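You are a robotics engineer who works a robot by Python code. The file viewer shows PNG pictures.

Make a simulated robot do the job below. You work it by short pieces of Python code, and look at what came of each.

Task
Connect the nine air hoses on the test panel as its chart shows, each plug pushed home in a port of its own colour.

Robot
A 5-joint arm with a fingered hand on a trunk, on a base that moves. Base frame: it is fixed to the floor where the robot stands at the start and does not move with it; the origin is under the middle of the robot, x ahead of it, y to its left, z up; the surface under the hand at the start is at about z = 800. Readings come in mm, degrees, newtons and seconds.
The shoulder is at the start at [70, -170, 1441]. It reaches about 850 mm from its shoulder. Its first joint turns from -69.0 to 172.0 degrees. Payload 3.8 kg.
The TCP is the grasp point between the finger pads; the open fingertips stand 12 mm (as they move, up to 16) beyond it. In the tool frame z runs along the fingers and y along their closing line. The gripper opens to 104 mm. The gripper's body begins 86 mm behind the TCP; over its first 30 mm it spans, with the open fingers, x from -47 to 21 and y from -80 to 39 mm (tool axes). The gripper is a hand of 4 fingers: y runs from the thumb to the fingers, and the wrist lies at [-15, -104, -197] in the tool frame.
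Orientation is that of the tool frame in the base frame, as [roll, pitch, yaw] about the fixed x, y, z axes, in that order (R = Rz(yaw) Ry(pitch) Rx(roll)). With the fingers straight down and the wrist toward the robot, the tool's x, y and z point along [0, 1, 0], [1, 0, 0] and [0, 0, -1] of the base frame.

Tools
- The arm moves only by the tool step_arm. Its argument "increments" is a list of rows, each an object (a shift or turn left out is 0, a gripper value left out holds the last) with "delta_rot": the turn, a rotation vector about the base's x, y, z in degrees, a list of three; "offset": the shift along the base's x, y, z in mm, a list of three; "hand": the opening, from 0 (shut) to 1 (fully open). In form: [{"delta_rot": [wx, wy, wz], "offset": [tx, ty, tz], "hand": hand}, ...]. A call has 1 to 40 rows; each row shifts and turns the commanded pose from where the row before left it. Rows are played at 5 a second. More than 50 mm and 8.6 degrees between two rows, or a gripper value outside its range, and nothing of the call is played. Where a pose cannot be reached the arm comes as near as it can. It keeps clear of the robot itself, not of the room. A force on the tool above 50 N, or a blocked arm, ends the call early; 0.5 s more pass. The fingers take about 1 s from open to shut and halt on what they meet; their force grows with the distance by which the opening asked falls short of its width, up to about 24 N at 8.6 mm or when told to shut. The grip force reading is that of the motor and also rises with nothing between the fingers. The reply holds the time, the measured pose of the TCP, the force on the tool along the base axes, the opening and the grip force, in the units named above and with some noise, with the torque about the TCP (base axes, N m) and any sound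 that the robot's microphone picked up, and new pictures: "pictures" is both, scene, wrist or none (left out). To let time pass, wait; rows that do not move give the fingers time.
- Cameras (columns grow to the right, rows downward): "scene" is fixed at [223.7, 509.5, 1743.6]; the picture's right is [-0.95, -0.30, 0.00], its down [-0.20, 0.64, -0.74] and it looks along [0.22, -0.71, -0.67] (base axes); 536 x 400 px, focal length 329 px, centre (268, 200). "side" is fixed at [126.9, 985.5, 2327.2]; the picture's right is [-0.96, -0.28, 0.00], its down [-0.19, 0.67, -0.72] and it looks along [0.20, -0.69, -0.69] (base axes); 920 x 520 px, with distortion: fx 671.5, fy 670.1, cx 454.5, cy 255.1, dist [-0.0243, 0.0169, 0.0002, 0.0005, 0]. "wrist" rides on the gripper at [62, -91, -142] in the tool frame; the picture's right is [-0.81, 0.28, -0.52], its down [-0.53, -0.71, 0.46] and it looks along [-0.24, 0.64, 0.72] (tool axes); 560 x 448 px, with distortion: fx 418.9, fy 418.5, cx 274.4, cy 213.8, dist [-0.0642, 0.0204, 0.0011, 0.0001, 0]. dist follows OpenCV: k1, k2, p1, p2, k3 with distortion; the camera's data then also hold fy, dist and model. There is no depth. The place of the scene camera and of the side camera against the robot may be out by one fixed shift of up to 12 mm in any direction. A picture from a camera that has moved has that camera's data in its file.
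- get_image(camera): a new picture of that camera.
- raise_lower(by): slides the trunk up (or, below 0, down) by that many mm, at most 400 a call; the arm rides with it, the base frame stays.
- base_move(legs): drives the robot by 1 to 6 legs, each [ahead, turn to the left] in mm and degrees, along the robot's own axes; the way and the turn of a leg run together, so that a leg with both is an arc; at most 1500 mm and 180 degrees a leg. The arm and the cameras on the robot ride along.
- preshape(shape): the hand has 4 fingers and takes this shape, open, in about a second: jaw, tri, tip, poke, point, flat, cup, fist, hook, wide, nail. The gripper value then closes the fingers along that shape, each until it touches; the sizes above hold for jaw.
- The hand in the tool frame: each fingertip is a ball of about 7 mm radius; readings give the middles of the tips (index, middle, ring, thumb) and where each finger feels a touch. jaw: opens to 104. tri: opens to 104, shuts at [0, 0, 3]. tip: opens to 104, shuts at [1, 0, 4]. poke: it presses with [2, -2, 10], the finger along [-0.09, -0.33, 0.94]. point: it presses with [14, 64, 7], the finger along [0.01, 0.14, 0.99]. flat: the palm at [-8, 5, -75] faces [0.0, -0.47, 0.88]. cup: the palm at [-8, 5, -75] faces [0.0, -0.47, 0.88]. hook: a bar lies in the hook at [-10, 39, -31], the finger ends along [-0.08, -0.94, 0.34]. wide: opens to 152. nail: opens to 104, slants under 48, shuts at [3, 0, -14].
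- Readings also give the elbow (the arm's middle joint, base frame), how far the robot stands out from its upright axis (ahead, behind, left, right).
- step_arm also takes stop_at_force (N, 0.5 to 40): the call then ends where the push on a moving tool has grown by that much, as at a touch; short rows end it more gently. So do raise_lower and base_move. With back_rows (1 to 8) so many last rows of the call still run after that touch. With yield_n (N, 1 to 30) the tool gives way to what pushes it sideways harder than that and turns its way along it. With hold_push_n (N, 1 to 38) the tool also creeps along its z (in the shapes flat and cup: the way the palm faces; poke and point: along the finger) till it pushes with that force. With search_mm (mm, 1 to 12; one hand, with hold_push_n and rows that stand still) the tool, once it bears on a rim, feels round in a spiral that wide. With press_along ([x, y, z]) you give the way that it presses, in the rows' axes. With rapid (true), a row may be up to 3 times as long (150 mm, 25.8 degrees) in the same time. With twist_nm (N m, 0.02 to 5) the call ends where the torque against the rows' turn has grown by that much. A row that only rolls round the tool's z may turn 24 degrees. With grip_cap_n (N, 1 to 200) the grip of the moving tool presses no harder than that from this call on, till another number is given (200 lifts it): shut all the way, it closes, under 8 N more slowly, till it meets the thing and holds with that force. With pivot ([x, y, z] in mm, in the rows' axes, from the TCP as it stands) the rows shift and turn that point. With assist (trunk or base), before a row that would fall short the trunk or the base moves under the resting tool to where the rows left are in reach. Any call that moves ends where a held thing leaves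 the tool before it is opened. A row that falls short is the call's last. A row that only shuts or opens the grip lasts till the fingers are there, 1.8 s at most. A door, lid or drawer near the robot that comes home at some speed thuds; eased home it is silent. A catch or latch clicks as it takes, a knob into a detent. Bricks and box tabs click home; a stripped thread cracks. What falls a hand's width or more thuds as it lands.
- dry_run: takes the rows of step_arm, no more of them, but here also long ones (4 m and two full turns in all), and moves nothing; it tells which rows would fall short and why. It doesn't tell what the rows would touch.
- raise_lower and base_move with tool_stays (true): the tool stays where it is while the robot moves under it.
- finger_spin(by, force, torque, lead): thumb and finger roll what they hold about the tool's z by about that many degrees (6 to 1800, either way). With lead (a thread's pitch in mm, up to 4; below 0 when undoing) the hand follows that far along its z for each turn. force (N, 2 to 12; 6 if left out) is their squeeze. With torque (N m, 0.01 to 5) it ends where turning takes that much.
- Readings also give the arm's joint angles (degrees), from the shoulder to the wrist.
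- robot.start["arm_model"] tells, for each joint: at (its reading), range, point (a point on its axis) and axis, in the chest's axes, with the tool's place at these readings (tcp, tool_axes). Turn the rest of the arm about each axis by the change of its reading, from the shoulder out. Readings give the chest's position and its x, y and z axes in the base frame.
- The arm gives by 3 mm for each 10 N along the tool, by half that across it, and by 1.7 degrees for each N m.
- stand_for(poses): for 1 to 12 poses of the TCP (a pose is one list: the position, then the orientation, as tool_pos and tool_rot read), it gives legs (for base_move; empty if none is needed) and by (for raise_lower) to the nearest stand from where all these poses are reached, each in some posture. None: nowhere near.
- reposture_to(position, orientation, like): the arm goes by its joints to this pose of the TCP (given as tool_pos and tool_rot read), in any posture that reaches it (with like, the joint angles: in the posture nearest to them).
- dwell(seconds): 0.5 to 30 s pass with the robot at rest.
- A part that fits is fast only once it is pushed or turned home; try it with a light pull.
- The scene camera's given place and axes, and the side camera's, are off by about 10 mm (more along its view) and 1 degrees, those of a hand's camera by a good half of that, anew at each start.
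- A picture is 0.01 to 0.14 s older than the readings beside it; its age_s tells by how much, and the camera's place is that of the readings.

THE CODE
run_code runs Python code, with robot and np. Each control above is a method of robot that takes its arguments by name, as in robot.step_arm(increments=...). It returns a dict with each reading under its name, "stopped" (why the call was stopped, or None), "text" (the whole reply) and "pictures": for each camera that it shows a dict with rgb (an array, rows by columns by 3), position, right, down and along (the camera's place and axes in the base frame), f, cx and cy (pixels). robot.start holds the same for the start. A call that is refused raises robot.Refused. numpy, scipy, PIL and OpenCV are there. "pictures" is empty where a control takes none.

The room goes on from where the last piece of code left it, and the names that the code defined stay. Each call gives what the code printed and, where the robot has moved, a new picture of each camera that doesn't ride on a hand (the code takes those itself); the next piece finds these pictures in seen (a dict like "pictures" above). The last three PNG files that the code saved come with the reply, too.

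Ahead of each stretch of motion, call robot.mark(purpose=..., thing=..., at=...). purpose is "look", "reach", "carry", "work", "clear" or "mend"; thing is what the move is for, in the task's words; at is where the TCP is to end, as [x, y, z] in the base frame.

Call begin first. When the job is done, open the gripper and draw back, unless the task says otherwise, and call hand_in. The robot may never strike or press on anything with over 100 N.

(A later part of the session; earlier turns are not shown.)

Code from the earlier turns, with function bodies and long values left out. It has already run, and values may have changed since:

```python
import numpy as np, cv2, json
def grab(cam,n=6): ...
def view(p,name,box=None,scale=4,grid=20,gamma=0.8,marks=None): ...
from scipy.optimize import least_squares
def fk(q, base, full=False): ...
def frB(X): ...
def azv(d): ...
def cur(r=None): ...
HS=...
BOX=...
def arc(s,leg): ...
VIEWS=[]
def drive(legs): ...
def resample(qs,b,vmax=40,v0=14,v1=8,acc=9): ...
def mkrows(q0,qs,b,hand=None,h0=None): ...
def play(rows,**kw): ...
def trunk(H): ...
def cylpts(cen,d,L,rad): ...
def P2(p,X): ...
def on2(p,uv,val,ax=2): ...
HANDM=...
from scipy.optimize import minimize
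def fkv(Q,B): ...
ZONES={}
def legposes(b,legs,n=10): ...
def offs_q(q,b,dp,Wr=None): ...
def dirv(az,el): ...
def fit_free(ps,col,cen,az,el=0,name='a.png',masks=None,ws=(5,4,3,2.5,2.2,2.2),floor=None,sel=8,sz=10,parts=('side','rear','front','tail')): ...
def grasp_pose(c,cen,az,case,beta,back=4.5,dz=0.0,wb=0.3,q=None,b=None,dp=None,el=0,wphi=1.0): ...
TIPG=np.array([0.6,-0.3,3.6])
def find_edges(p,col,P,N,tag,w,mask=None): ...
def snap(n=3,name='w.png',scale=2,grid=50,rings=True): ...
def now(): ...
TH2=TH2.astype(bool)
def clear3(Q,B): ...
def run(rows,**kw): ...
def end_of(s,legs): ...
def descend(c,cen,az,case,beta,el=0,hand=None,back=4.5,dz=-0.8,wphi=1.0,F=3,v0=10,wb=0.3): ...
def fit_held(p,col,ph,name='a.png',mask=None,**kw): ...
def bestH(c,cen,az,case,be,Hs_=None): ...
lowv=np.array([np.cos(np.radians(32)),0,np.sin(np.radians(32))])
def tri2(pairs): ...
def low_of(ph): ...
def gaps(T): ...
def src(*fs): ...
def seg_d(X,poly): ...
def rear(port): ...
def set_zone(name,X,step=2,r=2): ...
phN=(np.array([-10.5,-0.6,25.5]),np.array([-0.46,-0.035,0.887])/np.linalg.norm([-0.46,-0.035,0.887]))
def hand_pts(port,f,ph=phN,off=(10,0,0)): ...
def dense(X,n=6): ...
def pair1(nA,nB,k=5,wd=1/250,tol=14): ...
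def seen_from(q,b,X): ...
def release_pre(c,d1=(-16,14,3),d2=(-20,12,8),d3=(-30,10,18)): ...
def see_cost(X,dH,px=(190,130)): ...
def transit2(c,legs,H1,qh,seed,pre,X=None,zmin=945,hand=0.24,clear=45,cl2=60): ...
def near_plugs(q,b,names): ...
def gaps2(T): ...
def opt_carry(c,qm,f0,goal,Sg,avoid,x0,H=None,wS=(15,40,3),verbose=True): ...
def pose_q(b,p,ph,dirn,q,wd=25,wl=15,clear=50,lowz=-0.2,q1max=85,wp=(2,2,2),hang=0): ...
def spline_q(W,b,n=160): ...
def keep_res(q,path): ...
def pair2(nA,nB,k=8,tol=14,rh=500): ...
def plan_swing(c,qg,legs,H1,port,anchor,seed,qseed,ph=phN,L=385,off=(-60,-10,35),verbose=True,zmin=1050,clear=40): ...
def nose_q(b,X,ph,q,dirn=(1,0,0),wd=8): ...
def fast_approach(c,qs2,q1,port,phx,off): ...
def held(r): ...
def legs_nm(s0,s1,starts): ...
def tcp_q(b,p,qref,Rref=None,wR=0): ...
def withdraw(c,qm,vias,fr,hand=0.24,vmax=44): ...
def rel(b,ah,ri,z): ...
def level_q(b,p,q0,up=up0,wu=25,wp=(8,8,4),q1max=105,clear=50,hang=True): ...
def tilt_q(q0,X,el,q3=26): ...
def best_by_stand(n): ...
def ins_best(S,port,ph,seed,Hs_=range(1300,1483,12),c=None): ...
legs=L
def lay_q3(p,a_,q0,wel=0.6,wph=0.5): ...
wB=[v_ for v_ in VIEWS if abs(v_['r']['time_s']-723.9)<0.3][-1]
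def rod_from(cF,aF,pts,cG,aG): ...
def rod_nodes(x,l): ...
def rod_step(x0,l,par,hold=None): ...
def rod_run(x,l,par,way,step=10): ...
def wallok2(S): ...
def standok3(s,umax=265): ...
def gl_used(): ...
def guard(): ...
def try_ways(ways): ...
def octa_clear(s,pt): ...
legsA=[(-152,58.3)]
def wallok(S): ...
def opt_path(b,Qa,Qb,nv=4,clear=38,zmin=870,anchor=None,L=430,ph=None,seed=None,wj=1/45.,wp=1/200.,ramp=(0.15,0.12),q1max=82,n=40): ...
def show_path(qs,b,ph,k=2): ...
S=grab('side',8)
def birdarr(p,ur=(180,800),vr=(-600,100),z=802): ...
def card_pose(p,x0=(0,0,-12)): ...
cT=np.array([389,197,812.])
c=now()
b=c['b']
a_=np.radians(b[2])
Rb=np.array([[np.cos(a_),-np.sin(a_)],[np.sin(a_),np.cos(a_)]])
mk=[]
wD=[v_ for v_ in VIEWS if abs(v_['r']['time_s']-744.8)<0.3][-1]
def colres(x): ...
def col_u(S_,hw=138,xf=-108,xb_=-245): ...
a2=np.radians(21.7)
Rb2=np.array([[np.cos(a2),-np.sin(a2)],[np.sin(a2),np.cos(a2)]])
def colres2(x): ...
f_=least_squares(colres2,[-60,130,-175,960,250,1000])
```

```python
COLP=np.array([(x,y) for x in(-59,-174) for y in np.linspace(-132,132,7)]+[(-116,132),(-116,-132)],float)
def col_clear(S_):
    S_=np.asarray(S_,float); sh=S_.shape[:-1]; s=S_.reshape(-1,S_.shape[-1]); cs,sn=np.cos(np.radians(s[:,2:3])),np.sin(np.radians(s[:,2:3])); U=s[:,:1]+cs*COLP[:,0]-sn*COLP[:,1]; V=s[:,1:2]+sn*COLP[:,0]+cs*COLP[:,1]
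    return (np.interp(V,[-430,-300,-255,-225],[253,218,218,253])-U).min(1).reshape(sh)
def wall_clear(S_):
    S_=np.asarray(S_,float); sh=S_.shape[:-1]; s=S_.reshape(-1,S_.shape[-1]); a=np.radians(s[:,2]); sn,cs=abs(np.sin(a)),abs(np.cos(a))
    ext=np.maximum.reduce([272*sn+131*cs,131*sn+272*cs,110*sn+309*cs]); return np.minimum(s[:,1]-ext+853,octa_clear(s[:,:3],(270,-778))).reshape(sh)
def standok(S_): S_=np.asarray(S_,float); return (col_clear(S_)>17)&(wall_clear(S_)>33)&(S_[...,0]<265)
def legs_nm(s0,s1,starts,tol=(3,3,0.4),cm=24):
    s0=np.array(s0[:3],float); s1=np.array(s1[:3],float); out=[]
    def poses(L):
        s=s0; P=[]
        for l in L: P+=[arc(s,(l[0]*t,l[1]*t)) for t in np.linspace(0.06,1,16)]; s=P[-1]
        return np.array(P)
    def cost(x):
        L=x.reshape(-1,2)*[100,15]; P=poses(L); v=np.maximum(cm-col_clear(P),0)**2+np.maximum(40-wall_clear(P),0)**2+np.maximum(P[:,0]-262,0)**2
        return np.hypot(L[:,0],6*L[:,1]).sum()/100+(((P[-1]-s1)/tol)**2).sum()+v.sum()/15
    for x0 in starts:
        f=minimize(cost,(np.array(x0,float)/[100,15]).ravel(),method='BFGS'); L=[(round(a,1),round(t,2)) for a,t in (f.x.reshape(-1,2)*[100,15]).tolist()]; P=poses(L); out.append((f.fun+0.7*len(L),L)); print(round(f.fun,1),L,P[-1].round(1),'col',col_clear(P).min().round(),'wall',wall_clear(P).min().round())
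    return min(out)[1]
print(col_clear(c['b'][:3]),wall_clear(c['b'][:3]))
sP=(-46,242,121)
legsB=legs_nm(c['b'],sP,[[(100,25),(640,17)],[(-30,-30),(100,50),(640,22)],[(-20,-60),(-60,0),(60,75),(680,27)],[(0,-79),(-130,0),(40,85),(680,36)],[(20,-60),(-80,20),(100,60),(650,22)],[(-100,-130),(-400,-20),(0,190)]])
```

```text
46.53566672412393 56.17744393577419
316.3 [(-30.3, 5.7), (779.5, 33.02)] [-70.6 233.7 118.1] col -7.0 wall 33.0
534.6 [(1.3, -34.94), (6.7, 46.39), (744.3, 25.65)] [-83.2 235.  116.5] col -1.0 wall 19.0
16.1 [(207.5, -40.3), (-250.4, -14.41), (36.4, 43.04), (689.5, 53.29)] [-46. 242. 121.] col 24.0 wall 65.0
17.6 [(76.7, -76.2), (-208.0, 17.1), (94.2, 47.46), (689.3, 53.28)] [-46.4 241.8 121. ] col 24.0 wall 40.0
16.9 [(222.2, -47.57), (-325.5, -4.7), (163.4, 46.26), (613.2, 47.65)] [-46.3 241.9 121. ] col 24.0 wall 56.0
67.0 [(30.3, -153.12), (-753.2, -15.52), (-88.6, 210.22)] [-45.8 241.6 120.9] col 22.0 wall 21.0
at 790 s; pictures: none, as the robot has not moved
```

```python
legs=legsB; H1=1428; b1=np.r_[end_of(c['b'][:3],legs),H1]
cc=dict(c); cc['q']=np.array([-50,19,74,-88,96.]); qg,i=grasp_pose(cc,cT,-80,2,30.3,b=b1); qh=offs_q(qg,b1,azv(-80)*-6+[0,0,30]); print(qg.round(),qh.round(),i)
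print((c['R']@lowv).round(2))
pre=release_pre(c,(-14,7,11),(-22,6,14),(-35,0,22))
for seed in([-54,32,130,-104,22],[-50,30,115,-95,70]):
    rows,qm=transit2(c,legs,H1,qh,seed,pre,X=cT,zmin=930); print(len(rows))
```

```text
[-50.  19.  73. -87.  96.] [-54.  20.  82. -93.  97.] {'e': 0.0, 'beta': 30.4, 'phi': -0.1, 'yaw': 0.3}
[-0.03 -0.54 -0.84]
mid [ -60.   12.  137. -110.  -18.] clear 55.0 46.0 hand [ 308. -619.  903.] [   1. -701.  981.] [205. 292. 981.] seen [200. 318. 421.]
rows 18 env [-19 -10   7  25  43  49  47  54  66  88  86  80  76  75  75  77  76  76] self 46.0
  path [[744, -339, 879], [713, -328, 900], [654, -336, 931], [589, -386, 933], [527, -440, 921], [466, -493, 906], [404, -547, 896], [346, -594, 896], [314, -616, 902]] [ 308. -619.  903.]
every row is in reach
19
mid [ -62.   11.  138. -110.   30.] clear 58.0 53.0 hand [ 273. -613.  897.] [ -14. -669.  975.] [174. 273. 975.] seen [304. 296. 447.]
rows 18 env [-18 -10   9  28  45  49  52  63  78  90  80  71  65  62  64  69  73  72] self 53.0
  path [[743, -339, 879], [712, -328, 901], [648, -339, 932], [580, -390, 935], [514, -445, 920], [447, -497, 901], [379, -548, 885], [314, -591, 884], [279, -610, 894]] [ 273. -613.  897.]
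every row is in reach
19
at 790 s; pictures: scene, side
```

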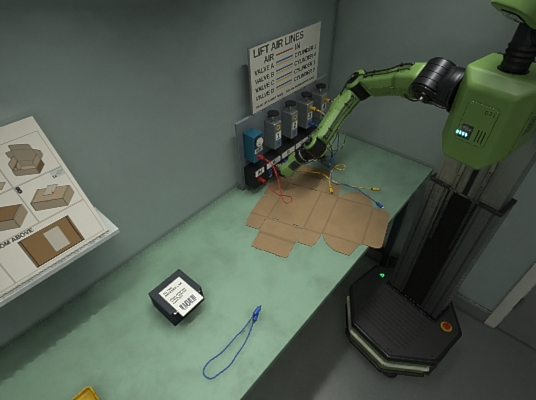

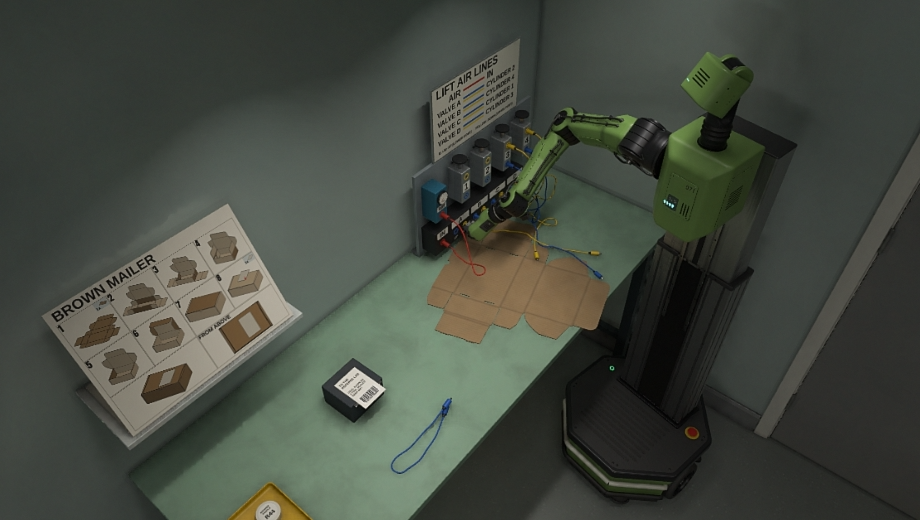

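```python
def clearv(Q,B,zones=True):
    Q=np.atleast_2d(Q); B=np.broadcast_to(np.atleast_2d(B),(len(Q),4)); p,R,P=fkv(Q,B)
    h=np.r_[HS,[[0,0,8,16]]]; C=p[:,None]+np.einsum('nij,kj->nki',R,h[:,:3]); ts=np.array([0.2,0.4,0.6,0.8,1.0])
    C=np.concatenate([C,P[:,3,None]+(P[:,2]-P[:,3])[:,None]*ts[None,:,None],P[:,2,None]+(P[:,1]-P[:,2])[:,None]*np.array([.3,.6])[None,:,None]],1); rad=np.r_[h[:,3],46+18*ts,60,60]
    bx=np.array(list(BOX.values())+(list(ZONES.values()) if zones else []),float); d=np.maximum(bx[:,0]-C[:,:,None],C[:,:,None]-bx[:,1])
    env=(np.linalg.norm(np.maximum(d,0),axis=-1)+np.minimum(d.max(-1),0)-rad[None,:,None]).min((1,2))
    th=np.radians(B[:,2])[:,None]; D=C[:,:-2]-B[:,None,[0,1,3]]; L=np.stack([np.cos(th)*D[...,0]+np.sin(th)*D[...,1],-np.sin(th)*D[...,0]+np.cos(th)*D[...,1],D[...,2]],-1)
    sb=np.array([([-110,-105,-235],[115,105,350]),([-174,-133,-1500],[-59,133,120])],float); d=np.maximum(sb[:,0]-L[:,:,None],L[:,:,None]-sb[:,1])
    slf=(np.linalg.norm(np.maximum(d,0),axis=-1)-rad[None,:-2,None]).min((1,2))
    return env,slf,p,R
rows,qm=transit2(c,legs,H1,qh,[-54,25,130,-104,0],pre,X=cT,zmin=920); print(len(rows))
robot.mark(purpose='clear',thing='yellow plug in valve A DOWN port',at=list(frB(fk(qm,c['b'])[0])))
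r=run(rows[:5],stop_at_force=4); assert r['stopped'] is None
r=play(rows[5:]); assert r['stopped'] is None
w=snap(3); c=now()
```

```text
mid [ -59.   13.  137. -109.  -40.] clear 53.0 36.0 hand [ 332. -603.  898.] [  28. -712.  976.] [212. 320. 976.] seen [130. 292. 402.]
rows 17 env [-19 -10   9  27  45  47  48  57  71  91  84  79  76  75  77  78  79] self 36.0
  path [[743, -339, 879], [712, -328, 900], [651, -339, 932], [584, -391, 933], [520, -446, 919], [457, -501, 904], [393, -557, 895], [348, -593, 896], [332, -603, 898]] [ 332. -603.  898.]
every row is in reach
18
t 795.8 stopped: None | p [ 682.7 -327.   915.8] q [-47.6  72.5 114.  -62.4  12.6] b [  87.  -488.2   79.4 1349.3] | F [ 0.7 -0.2 -0.2] w 25.8 g 0.1 | fk err [-0.5 -0.3 -0.4] [ 0.1  0.  -0.1]
    {"joints allow a turn about the tool's z of": [0.0, 0.0]}
t 798.7 stopped: None | p [ 330.7 -602.3  896. ] q [ -59.1   12.8  137.2 -108.3  -40.1] b [  86.8 -488.3   79.4 1349.3] | F [0.2 0.1 0.1] w 25.8 g 0.0 | fk err [0.3 0.5 0. ] [ 0. -0. -0.]
    {"joints allow a turn about the tool's z of": [0.0, 0.0]}
at 799 s; pictures: scene, side, w.png
```

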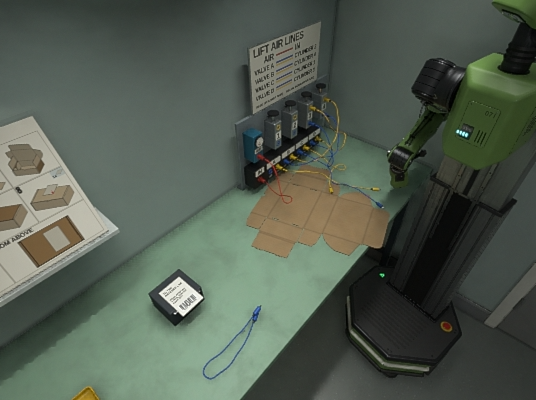

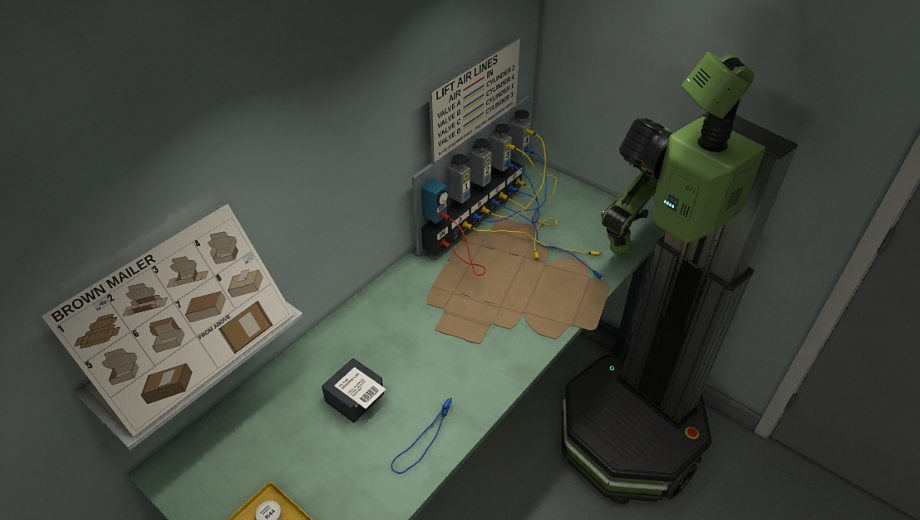

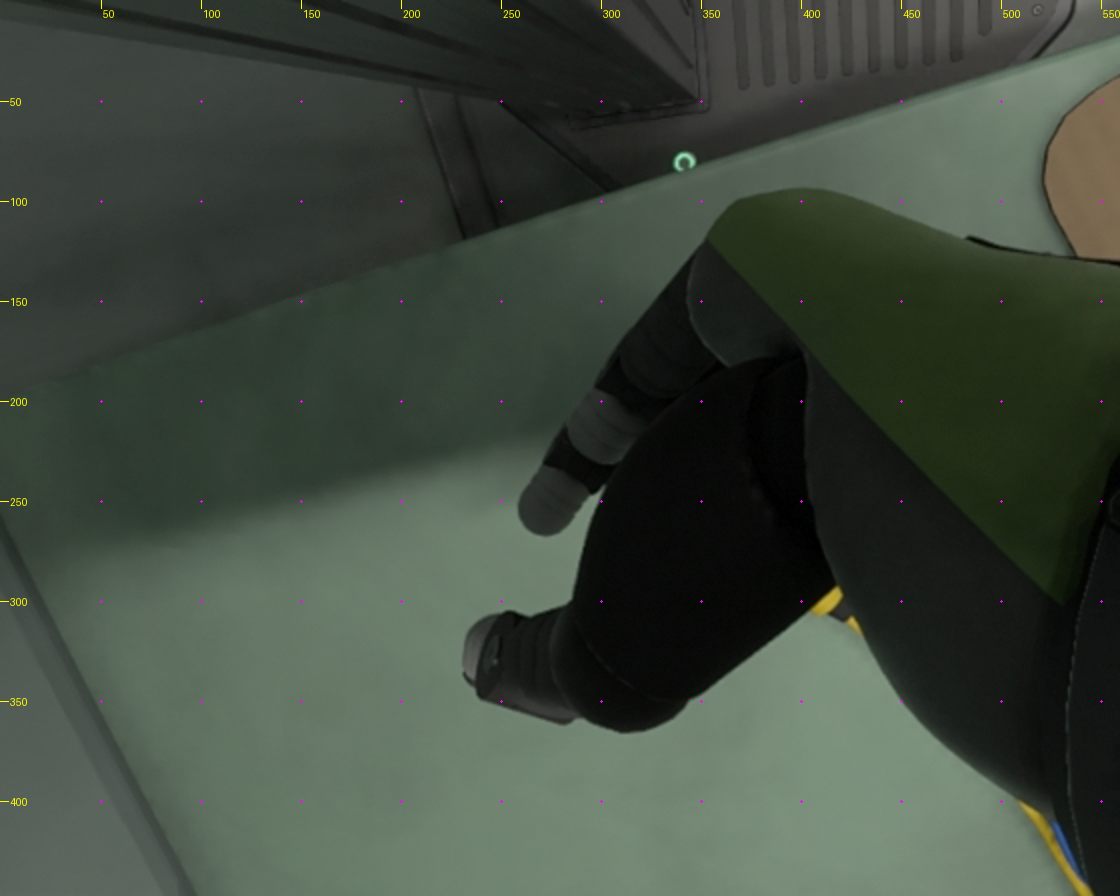

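```python
robot.mark(purpose='reach',thing='blue hose for valve A (upper of its two plugs)',at=list(frB(cT)))
r=trunk(H1); r=drive(legs[:2]); assert r['stopped'] is None
c=cur(); lg=legs_nm(c['b'],sP,[legs[2:]]); r=drive(lg); assert r['stopped'] is None
w0=snap(5); c=now(); uv=P2(w0,cT); print(uv); view(w0,'a.png',(uv[0]-50,uv[1]-50,uv[0]+50,uv[1]+50),9,grid=10)
```

```text
t 800.2 stopped: None | p [ 330.4 -601.6  975.1] q [ -59.1   12.7  137.4 -108.5  -40. ] b [  87.  -488.5   79.4 1427.6] | F [-0.1 -0.4  0.4] w 25.8 g 0.2 | fk err [ 0.6  1.1 -0. ] [ 0.  -0.1  0.1]
t 804.4 stopped: None | p [  25.  -709.7  976.1] q [ -59.2   12.8  137.6 -108.6  -40. ] b [ -22.3 -445.7   24.3 1426.8] | F [-0.2 -0.3  0.2] w 25.8 g 0.1 | fk err [1.7 0.8 0.7] [ 0.1 -0.1 -0.1]
10.2 [(38.8, 43.34), (686.8, 53.34)] [-46.  241.9 121. ] col 24.0 wall 83.0
t 810.6 stopped: None | p [208.6 327.5 975.9] q [ -59.2   12.7  137.6 -108.5  -40. ] b [ -48.9  248.7  121.5 1427.7] | F [ 0.4 -0.2  0.1] w 25.8 g 0.0 | fk err [ 1.1  0.8 -0. ] [-0.  -0.1 -0.1]
    {'cut short': 'leg 2'}
[119.565 285.537]
at 811 s; pictures: scene, side, w.png, a.png
```

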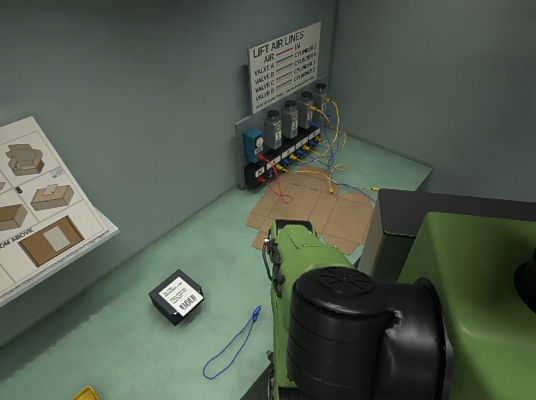

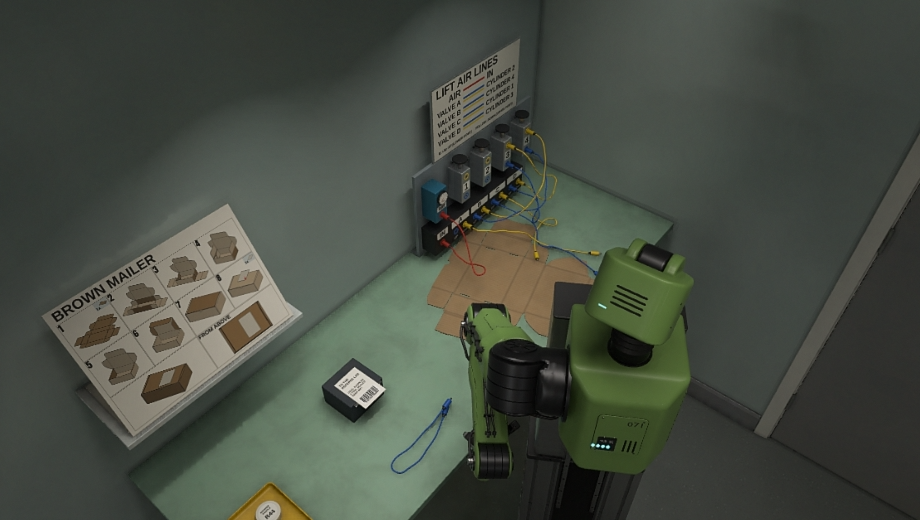

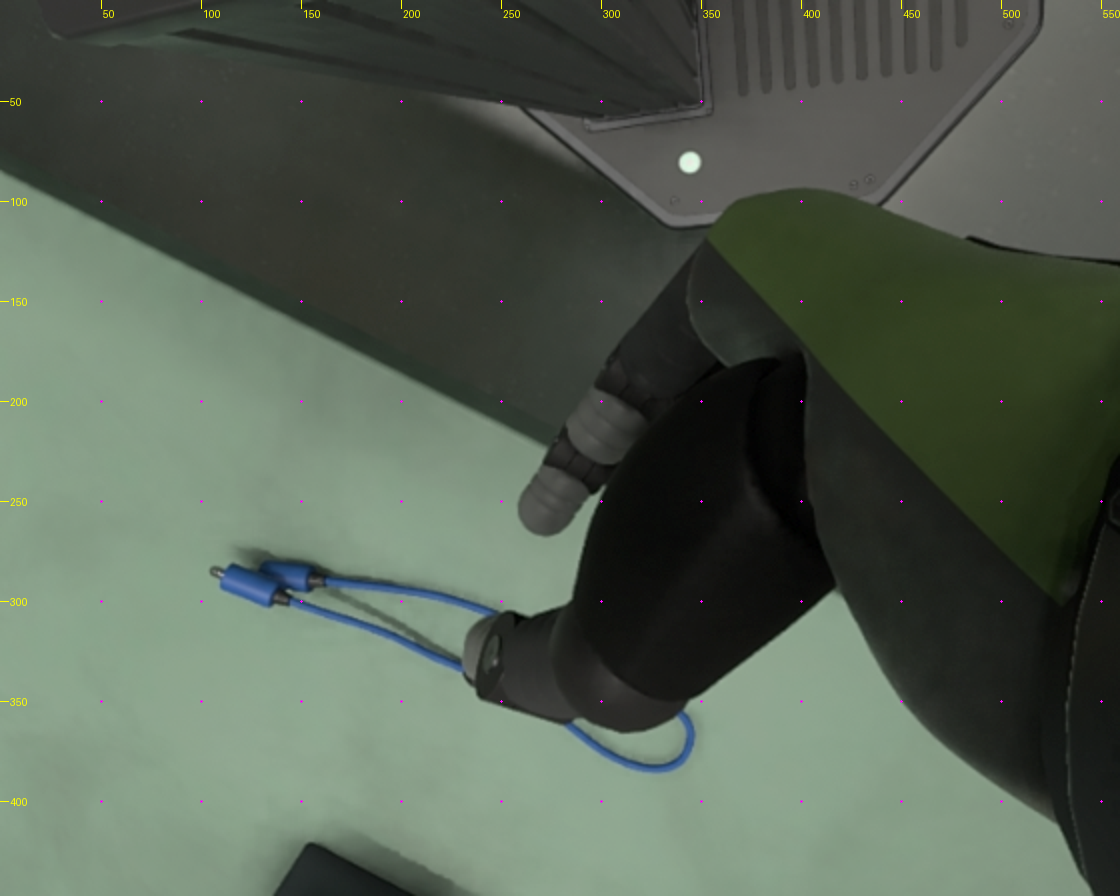

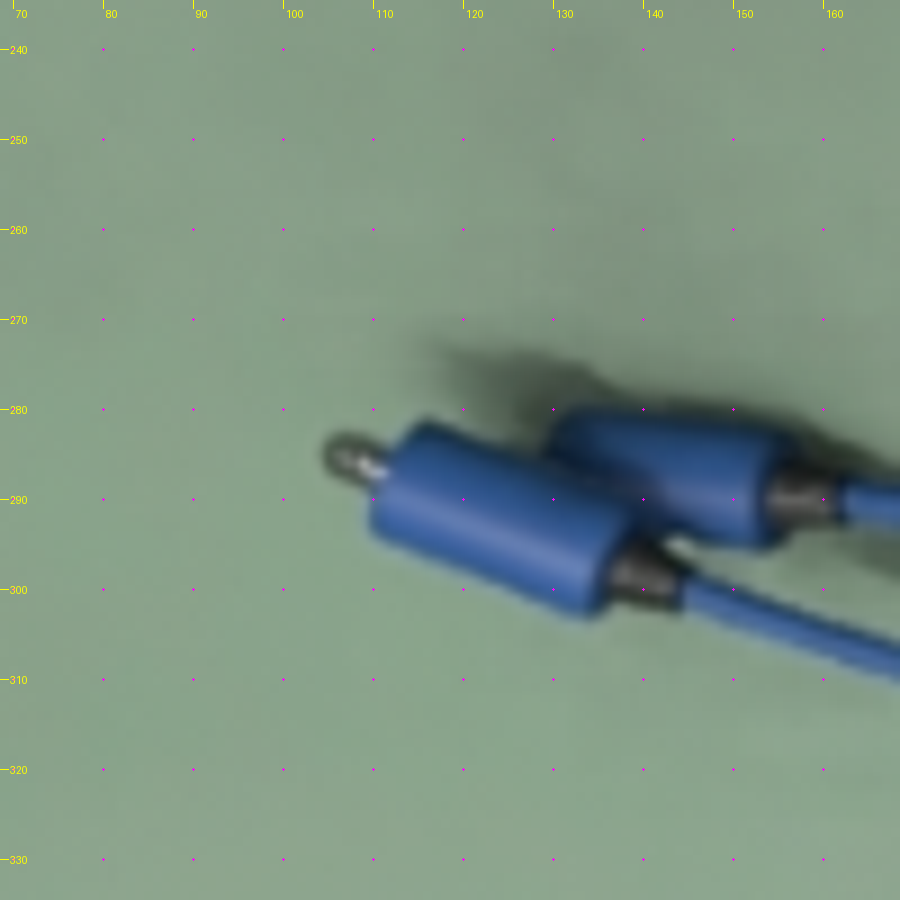

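```python
print(r['text'][:900])
S=grab('side',8); C=grab('scene',8)
n3=tri2([(w0,(107,285.3)),(S,(450.6,398)),(C,(260.2,305.3))]); t3=tri2([(w0,(140,298.7)),(S,(442.8,407.8)),(C,(252.8,314.8))]); l3=tri2([(w0,(157.5,289.8)),(S,(443,415.3)),(C,(253.2,321.3))]); print(n3,t3,l3)
d=n3[0]-t3[0]; azT=np.degrees(np.arctan2(d[1],d[0])); elT=np.degrees(np.arcsin(d[2]/np.linalg.norm(d))); cT=(n3[0]+t3[0])/2; print(cT,azT,elT,np.linalg.norm(d))
mk_=np.zeros((448,560),bool); 
print(HANDM.dtype,HANDM.shape,HANDM[300,400],HANDM[100,100]); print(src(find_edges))
```

```text
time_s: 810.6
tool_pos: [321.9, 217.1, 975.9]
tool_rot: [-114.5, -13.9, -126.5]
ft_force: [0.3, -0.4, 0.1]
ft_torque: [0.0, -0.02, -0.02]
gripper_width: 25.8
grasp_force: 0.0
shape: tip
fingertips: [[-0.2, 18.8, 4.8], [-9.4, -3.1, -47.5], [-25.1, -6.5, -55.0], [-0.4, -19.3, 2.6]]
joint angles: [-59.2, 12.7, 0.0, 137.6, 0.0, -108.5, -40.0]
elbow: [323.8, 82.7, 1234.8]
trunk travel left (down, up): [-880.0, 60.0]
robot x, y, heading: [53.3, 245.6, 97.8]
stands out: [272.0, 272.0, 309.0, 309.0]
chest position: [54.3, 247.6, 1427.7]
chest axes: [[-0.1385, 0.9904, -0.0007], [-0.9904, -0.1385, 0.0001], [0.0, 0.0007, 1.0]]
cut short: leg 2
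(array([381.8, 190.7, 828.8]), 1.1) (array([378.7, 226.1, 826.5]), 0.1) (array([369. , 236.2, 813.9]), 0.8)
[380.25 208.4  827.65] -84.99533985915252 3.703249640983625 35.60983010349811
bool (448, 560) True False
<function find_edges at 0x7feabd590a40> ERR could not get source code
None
at 811 s; pictures: none, as the robot has not moved
```

```python
nn=on2(w0,(107,285.3),821.); tt=on2(w0,(140,298.7),821.); d=nn-tt; azT=np.degrees(np.arctan2(d[1],d[0])); cT=(nn+tt)/2; print(cT,azT,np.linalg.norm(d))
lo_=on2(w0,(157.5,289.8),807.); lf=on2(w0,(131,284),807.); dl=lf-lo_; azL=np.degrees(np.arctan2(dl[1],dl[0])); cL=lo_+17*azv(azL); print('lower',cL,azL,np.linalg.norm(dl))
m0=HANDM.copy(); im=np.zeros((448,560),np.uint8); cv2.fillPoly(im,[np.array([(127,283),(130,276),(165,280),(165,297),(146,296),(139,294)],np.int32)],1); m0|=im>0
ff=fit_free([w0],'b',cT,azT,masks=[m0],ws=(3,2.5,2.2,2.2),sel=3,sz=1.5); print(ff)
cT,azT,elT=ff
cc=dict(c); cc['q']=np.array([-50,19,74,-88,96.]); print(bestH(cc,cT,azT,2,30.3)); print(grasp_pose(cc,cT,azT,2,30.3))
```

```text
[385.953 206.361 821.   ] -81.83154718400685 36.485716243586744
lower [380.623 217.486 807.   ] -71.17227661155815 29.25474908511589
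free fit [385.  208.3 821.3 -82.2   1.6  -0.1] n [78] rms 0.53
(array([384.955, 208.305, 821.339]), np.float64(-82.22830980697985), np.float64(1.5586656799781613))
(np.float64(0.9500000000000006), np.float64(1469.7), {'e': 0.0, 'beta': 30.2, 'phi': 0.1, 'yaw': -0.1}, array([-42.,  17.,  60., -82.,  95.]))
(array([-50.654,  18.909,  75.391, -89.457,  97.108]), {'e': 0.0, 'beta': 30.2, 'phi': 0.9, 'yaw': -2.3})
at 811 s; pictures: a.png
```

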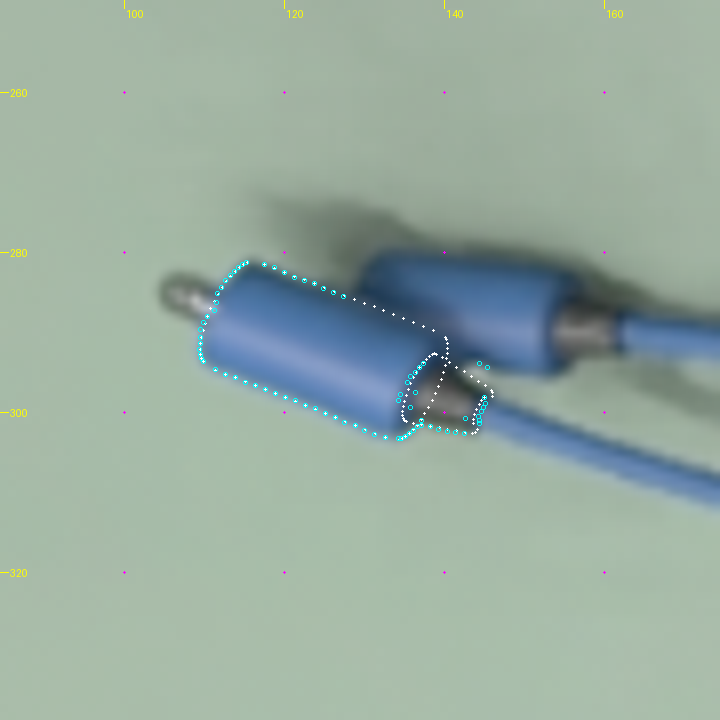

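```python
H1=1469; b1=np.r_[c['b'][:3],H1]; qg,i=grasp_pose(cc,cT,azT,2,30.3,b=b1); qh=offs_q(qg,b1,azv(azT)*-6+[0,0,28]); print(qg.round(),qh.round(),i,[float(x[0].round()) for x in clear3(qg,b1)])
cc=dict(c); cc['b']=b1
P_=opt_path(b1,[c['q']],[qh],nv=2,zmin=865,clear=40,ramp=(0.1,0.3)); qs=resample(P_,b1,vmax=44,v0=10,v1=6); show_path(qs,b1,phN); print(len(qs),clearv(qs,b1)[1].min())
```

```text
[-42.  17.  60. -82.  95.] [-48.  19.  71. -88.  97.] {'e': 0.0, 'beta': 30.2, 'phi': 0.1, 'yaw': -0.2} [24.0, 434.0, 142.0, 74.0]
cost 1.71 [[-55, 22, 114, -104, 8], [-52, 21, 93, -97, 52]]
[[ -59   13  137 -108  -38  211  326 1015   10  -25    0  208  630  370]
 [ -58   15  133 -108  -30  226  325 1005    5  -19    0  191  620  354]
 [ -57   18  126 -107  -16  251  325  989   -3  -10   -1  165  605  327]
 [ -56   21  119 -105   -2  277  323  973  -12   -1   -2  142  590  301]
 [ -55   22  112 -103   12  298  316  956  -22    5   -4  119  573  277]
 [ -54   22  105 -101   27  314  301  938  -33    9   -5  103  552  254]
 [ -53   22   99  -99   41  327  282  919  -45   11   -7   89  528  234]
 [ -52   21   92  -96   55  338  263  900  -57   11   -8   78  503  214]
 [ -51   20   85  -94   70  352  246  881  -67    8   -9   68  480  195]
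 [ -49   19   78  -91   84  367  233  864  -76    3  -10   58  458  179]
 [ -48   19   73  -89   93  378  224  855  -81   -1  -10   54  444  170]
 [ -48   19   71  -88   97  383  221  852  -83   -3  -10   52  438  167]]
23 37.11811662148784
at 811 s; pictures: none, as the robot has not moved
```

```python
r=trunk(H1); c=cur(); r=run(mkrows(c['q'],qs,c['b'],0.21)); w=snap(5); c=now(); uv=P2(w,cT); print(uv)
cL3=cL.copy()
def poly_mask(p,cen,az,grow=2):
    im=np.zeros((448,560),np.uint8); q_=P2(p,np.r_[cylpts(cen,azv(az),26,7),cylpts(cen-17*azv(az),azv(az),8,4)]); cv2.fillConvexPoly(im,cv2.convexHull(np.round(q_).astype(np.int32)),1); return cv2.dilate(im,np.ones((2*grow+1,2*grow+1),np.uint8))>0
m1=HANDM|poly_mask(w,cL3,azL)
ff=fit_free([w0,w],'b',cT,azT,el=elT,masks=[m0,m1],ws=(4,3,2.5,2.2,2.2),sel=5,sz=5); print(ff)
```

```text
t 811.6 stopped: None | p [ 208.8  326.5 1017.1] q [ -59.4   12.8  138.  -108.7  -39.9] b [ -48.9  249.3  121.5 1465.9] | F [0.7 0.7 0.2] w 25.8 g 0.0 | fk err [ 0.9 -0.6  1. ] [ 0.  -0.1 -0. ]
t 816.7 stopped: None | p [383.3 220.6 850.5] q [-47.8  18.7  71.3 -88.2  96.5] b [ -48.9  249.2  121.5 1465.9] | F [-0.2 -0.1  0.8] w 23.6 g 0.0 | fk err [ 0.5 -1.5  0.8] [ 0.   0.  -0.1]
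    {"joints allow a turn about the tool's z of": [20.0, -10.0]}
rings ['2b', '2y', '3b', '3y', '4b'] [-0.13 -0.08  0.05  0.11 -0.03  0.07] max res 0.7
[206.21  285.306]
free fit [384.  207.9 821.3 -84.5   3.   -0.1] n [81, 84] rms 0.69
(array([384.026, 207.916, 821.348]), np.float64(-84.51987713378887), np.float64(3.040911145394922))
at 817 s; pictures: scene, side, w.png, a.png
```

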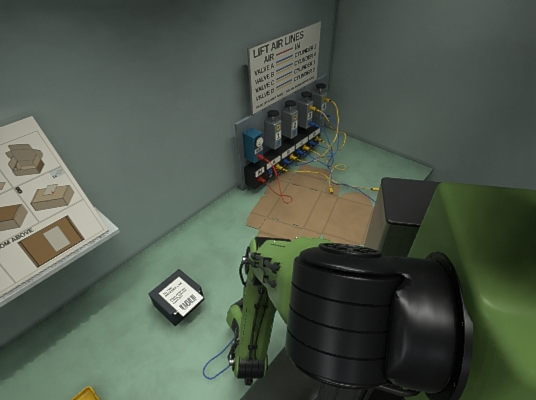

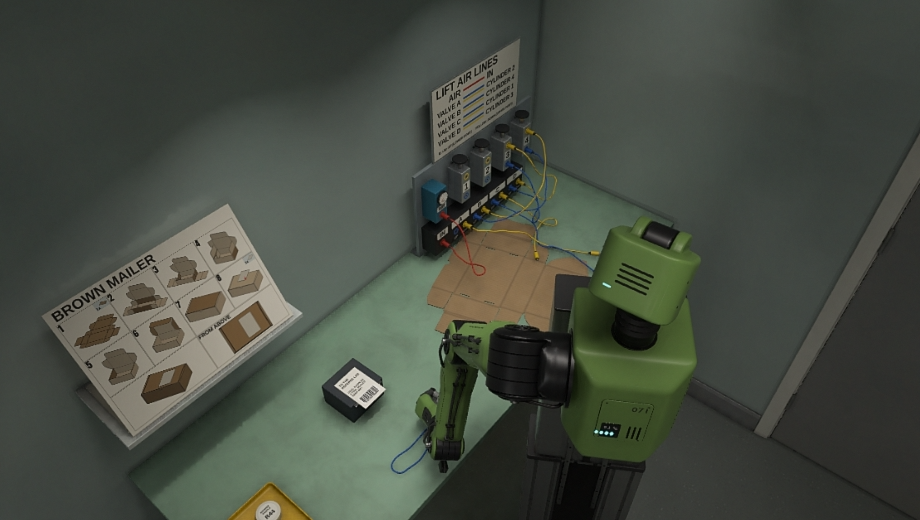

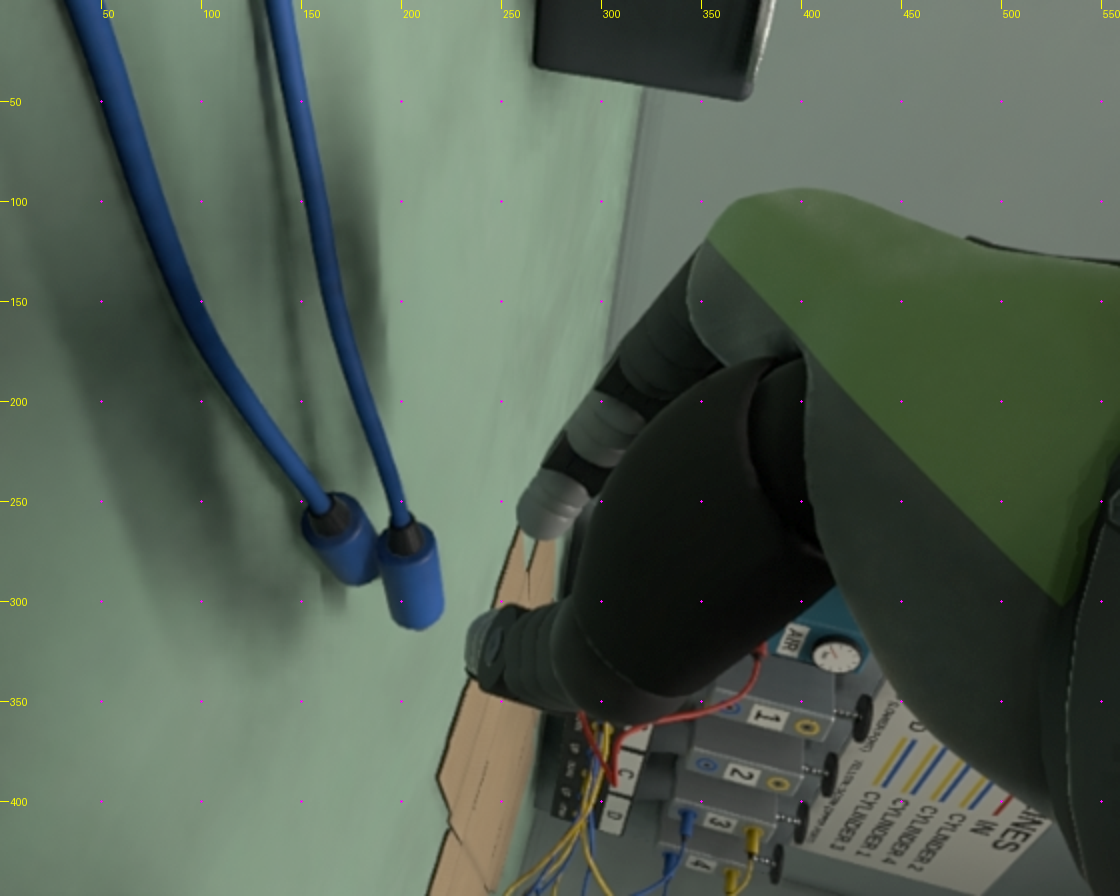

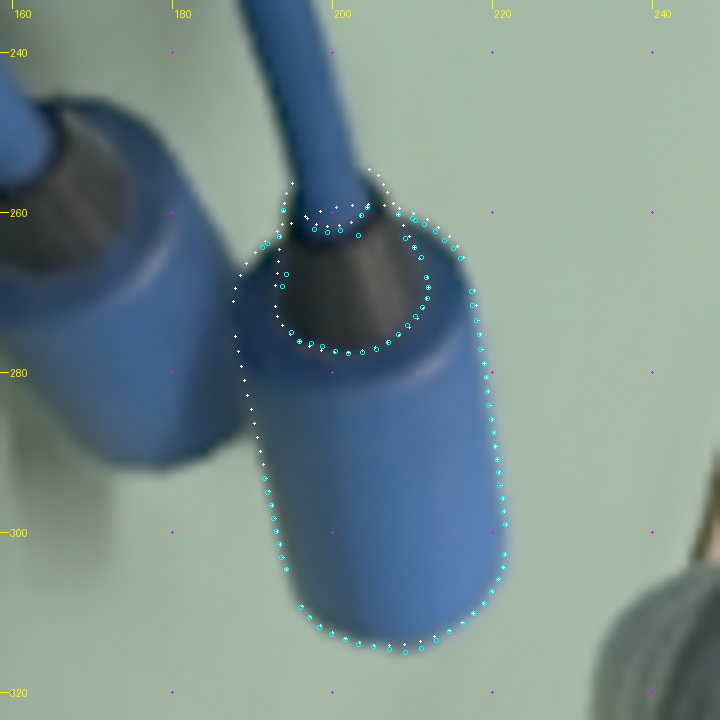

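```python
cen,az,el=ff; az=-83.7; el=2.5
print(grasp_pose(c,cen,az,2,30.3,el=el,dz=-0.9))
c,w2=descend(c,cen,az,2,30.3,el=el,hand=0.205,back=4.5,dz=-0.9,F=2)
m2=HANDM|poly_mask(w2,cL3,azL); f2=fit_free([w0,w,w2],'b',cen,az,el=el,masks=[m0,m1,m2],ws=(3,2.5,2.2),sel=5,sz=5)
f3=fit_free([w2],'b',f2[0],f2[1],el=f2[2],masks=[m2],ws=(3,2.5,2.2),sel=2,sz=5,name='b.png')
for f_ in(f2,f3):
    dT_=c['Rt'].T@dirv(f_[1],f_[2]); pT=c['Rt'].T@(f_[0]-c['pt']); print('y',pT[1].round(1),'ahead',((pT-TIPG)@dT_).round(1),'low',round(low_of((pT,dT_)),1),dT_.round(2))
```

```text
(array([-39.673,  17.221,  56.412, -84.073,  93.075]), {'e': 0.0, 'beta': 29.3, 'phi': 0.4, 'yaw': -1.2})
{'e': 0.0, 'beta': 29.3, 'phi': 0.4, 'yaw': -1.2} [16.0, 436.0, 129.0, 73.0]
t 818.6 stopped: None | p [383.5 215.6 821.6] q [-39.7  17.2  56.4 -83.8  93.2] b [ -48.9  249.1  121.5 1465.8] | F [-0.1 -0.9 -0.5] w 20.8 g 0.0 | fk err [ 1.  -0.5  0.1] [0.  0.1 0. ]
    {"joints allow a turn about the tool's z of": [20.0, 0.0]}
rings ['2b', '2y', '3b'] [ 0.06  0.04  0.04  0.02 -0.03  0.08] max res 0.3
free fit [384.  207.9 821.4 -84.5   3.   -0.1] n [81, 84, 0] rms 0.7
numpy/_core/_methods.py:222: RuntimeWarning: Degrees of freedom <= 0 for slice
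  ret = _var(a, axis=axis, dtype=dtype, out=out, ddof=ddof,
numpy/_core/_methods.py:180: RuntimeWarning: invalid value encountered in divide
  arrmean = um.true_divide(arrmean, div, out=arrmean,
numpy/_core/_methods.py:214: RuntimeWarning: invalid value encountered in scalar divide
  ret = ret.dtype.type(ret / rcount)
free fit [384.  207.9 821.4 -84.5   3.   -0.1] n [0] rms nan
y -0.1 ahead 5.2 low -1.9 [-0.5  -0.04  0.86]
y -0.1 ahead 5.2 low -1.9 [-0.5  -0.04  0.86]
at 819 s; pictures: scene, side, a.png, b.png
```

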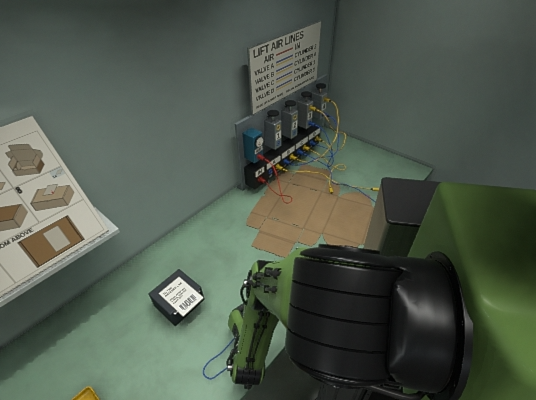

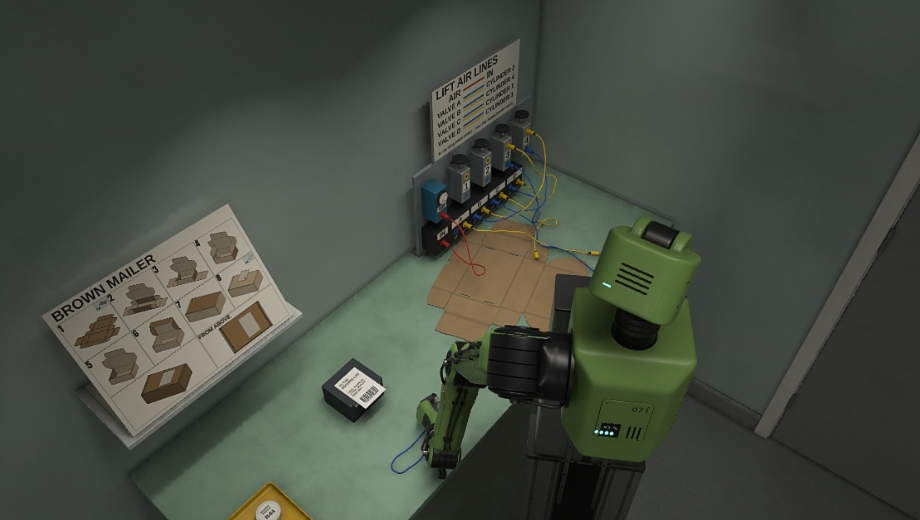

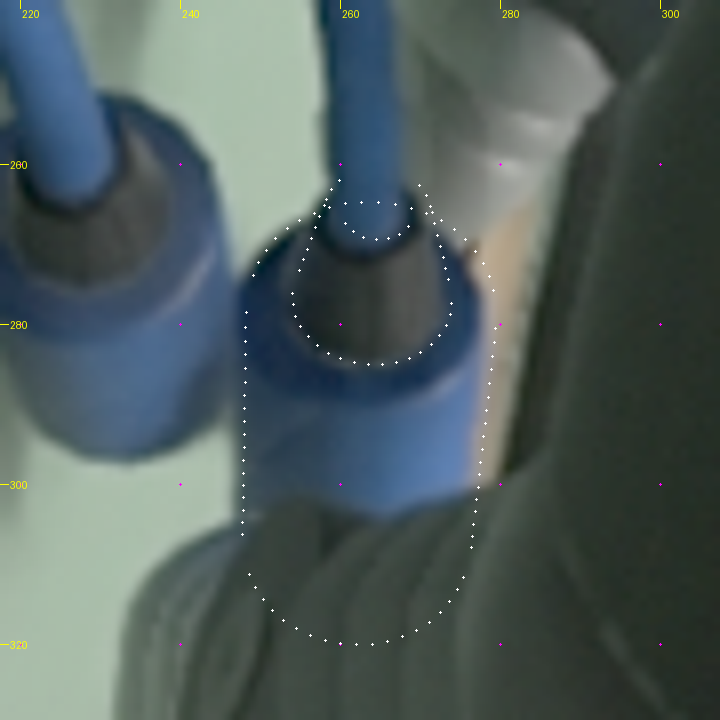

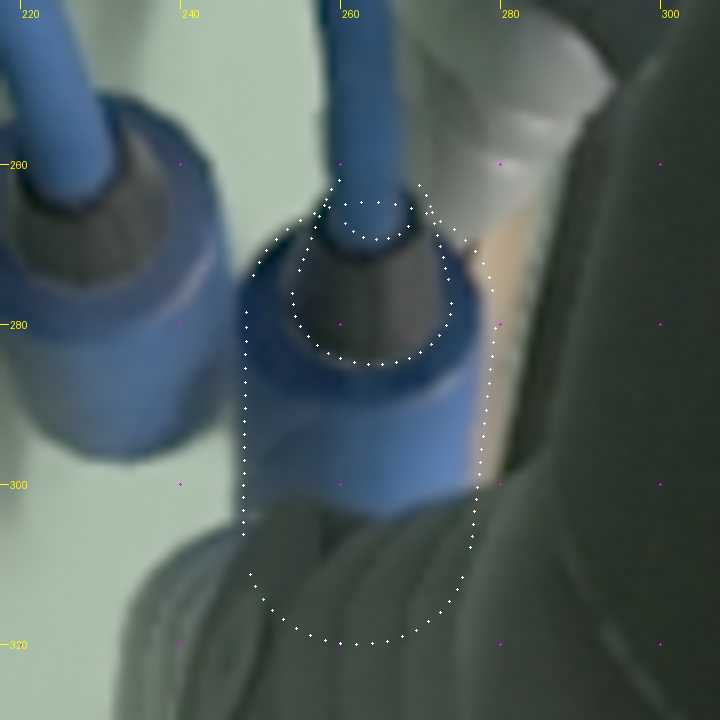

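```python
r=play([{'hand':0.0},{},{},{},{}],grip_cap_n=12); print(r['fingertips'][0],r['fingertips'][3]); w=snap(name=None); c=now()
yg=(r['fingertips'][0][1]+r['fingertips'][3][1])/2
ph=fit_held(w,'b',phN,ygrip=yg,mask=TH2|poly_mask(w,cL3,azL)); print(ph,low_of(ph))
```

```text
t 820.5 stopped: None | p [383.5 215.7 821.7] q [-39.8  17.2  56.5 -83.8  93.2] b [ -48.9  249.1  121.5 1465.8] | F [0.6 0.4 0.5] w 9.6 g 5.2 | fk err [ 0.8  0.  -0.1] [0.  0.1 0. ]
    {'mean force': [0.27, 0.15, 0.09], 'touch': [[-0.2, 6.5, 3.9], None, None, [-0.3, -7.9, 2.6]], "joints allow a turn about the tool's z of": [20.0, 0.0]}
[0.6, 11.4, 3.8] [-0.2, -12.6, 3.0]
rings ['1y', '2b', '2y', '3b'] [-0.   -0.05  0.07  0.04 -0.06  0.08] max res 0.4
held n 49 rms 0.64 dr -0.2 | ahead 4.5 low -1.6 y -0.6 beta -27.8 yaw -2.0 nose [-13.2  -1.5  26.5]
(array([-13.176,  -1.535,  26.527]), array([-0.465, -0.035,  0.884])) -1.512389460818849
at 821 s; pictures: scene, side, a.png
```

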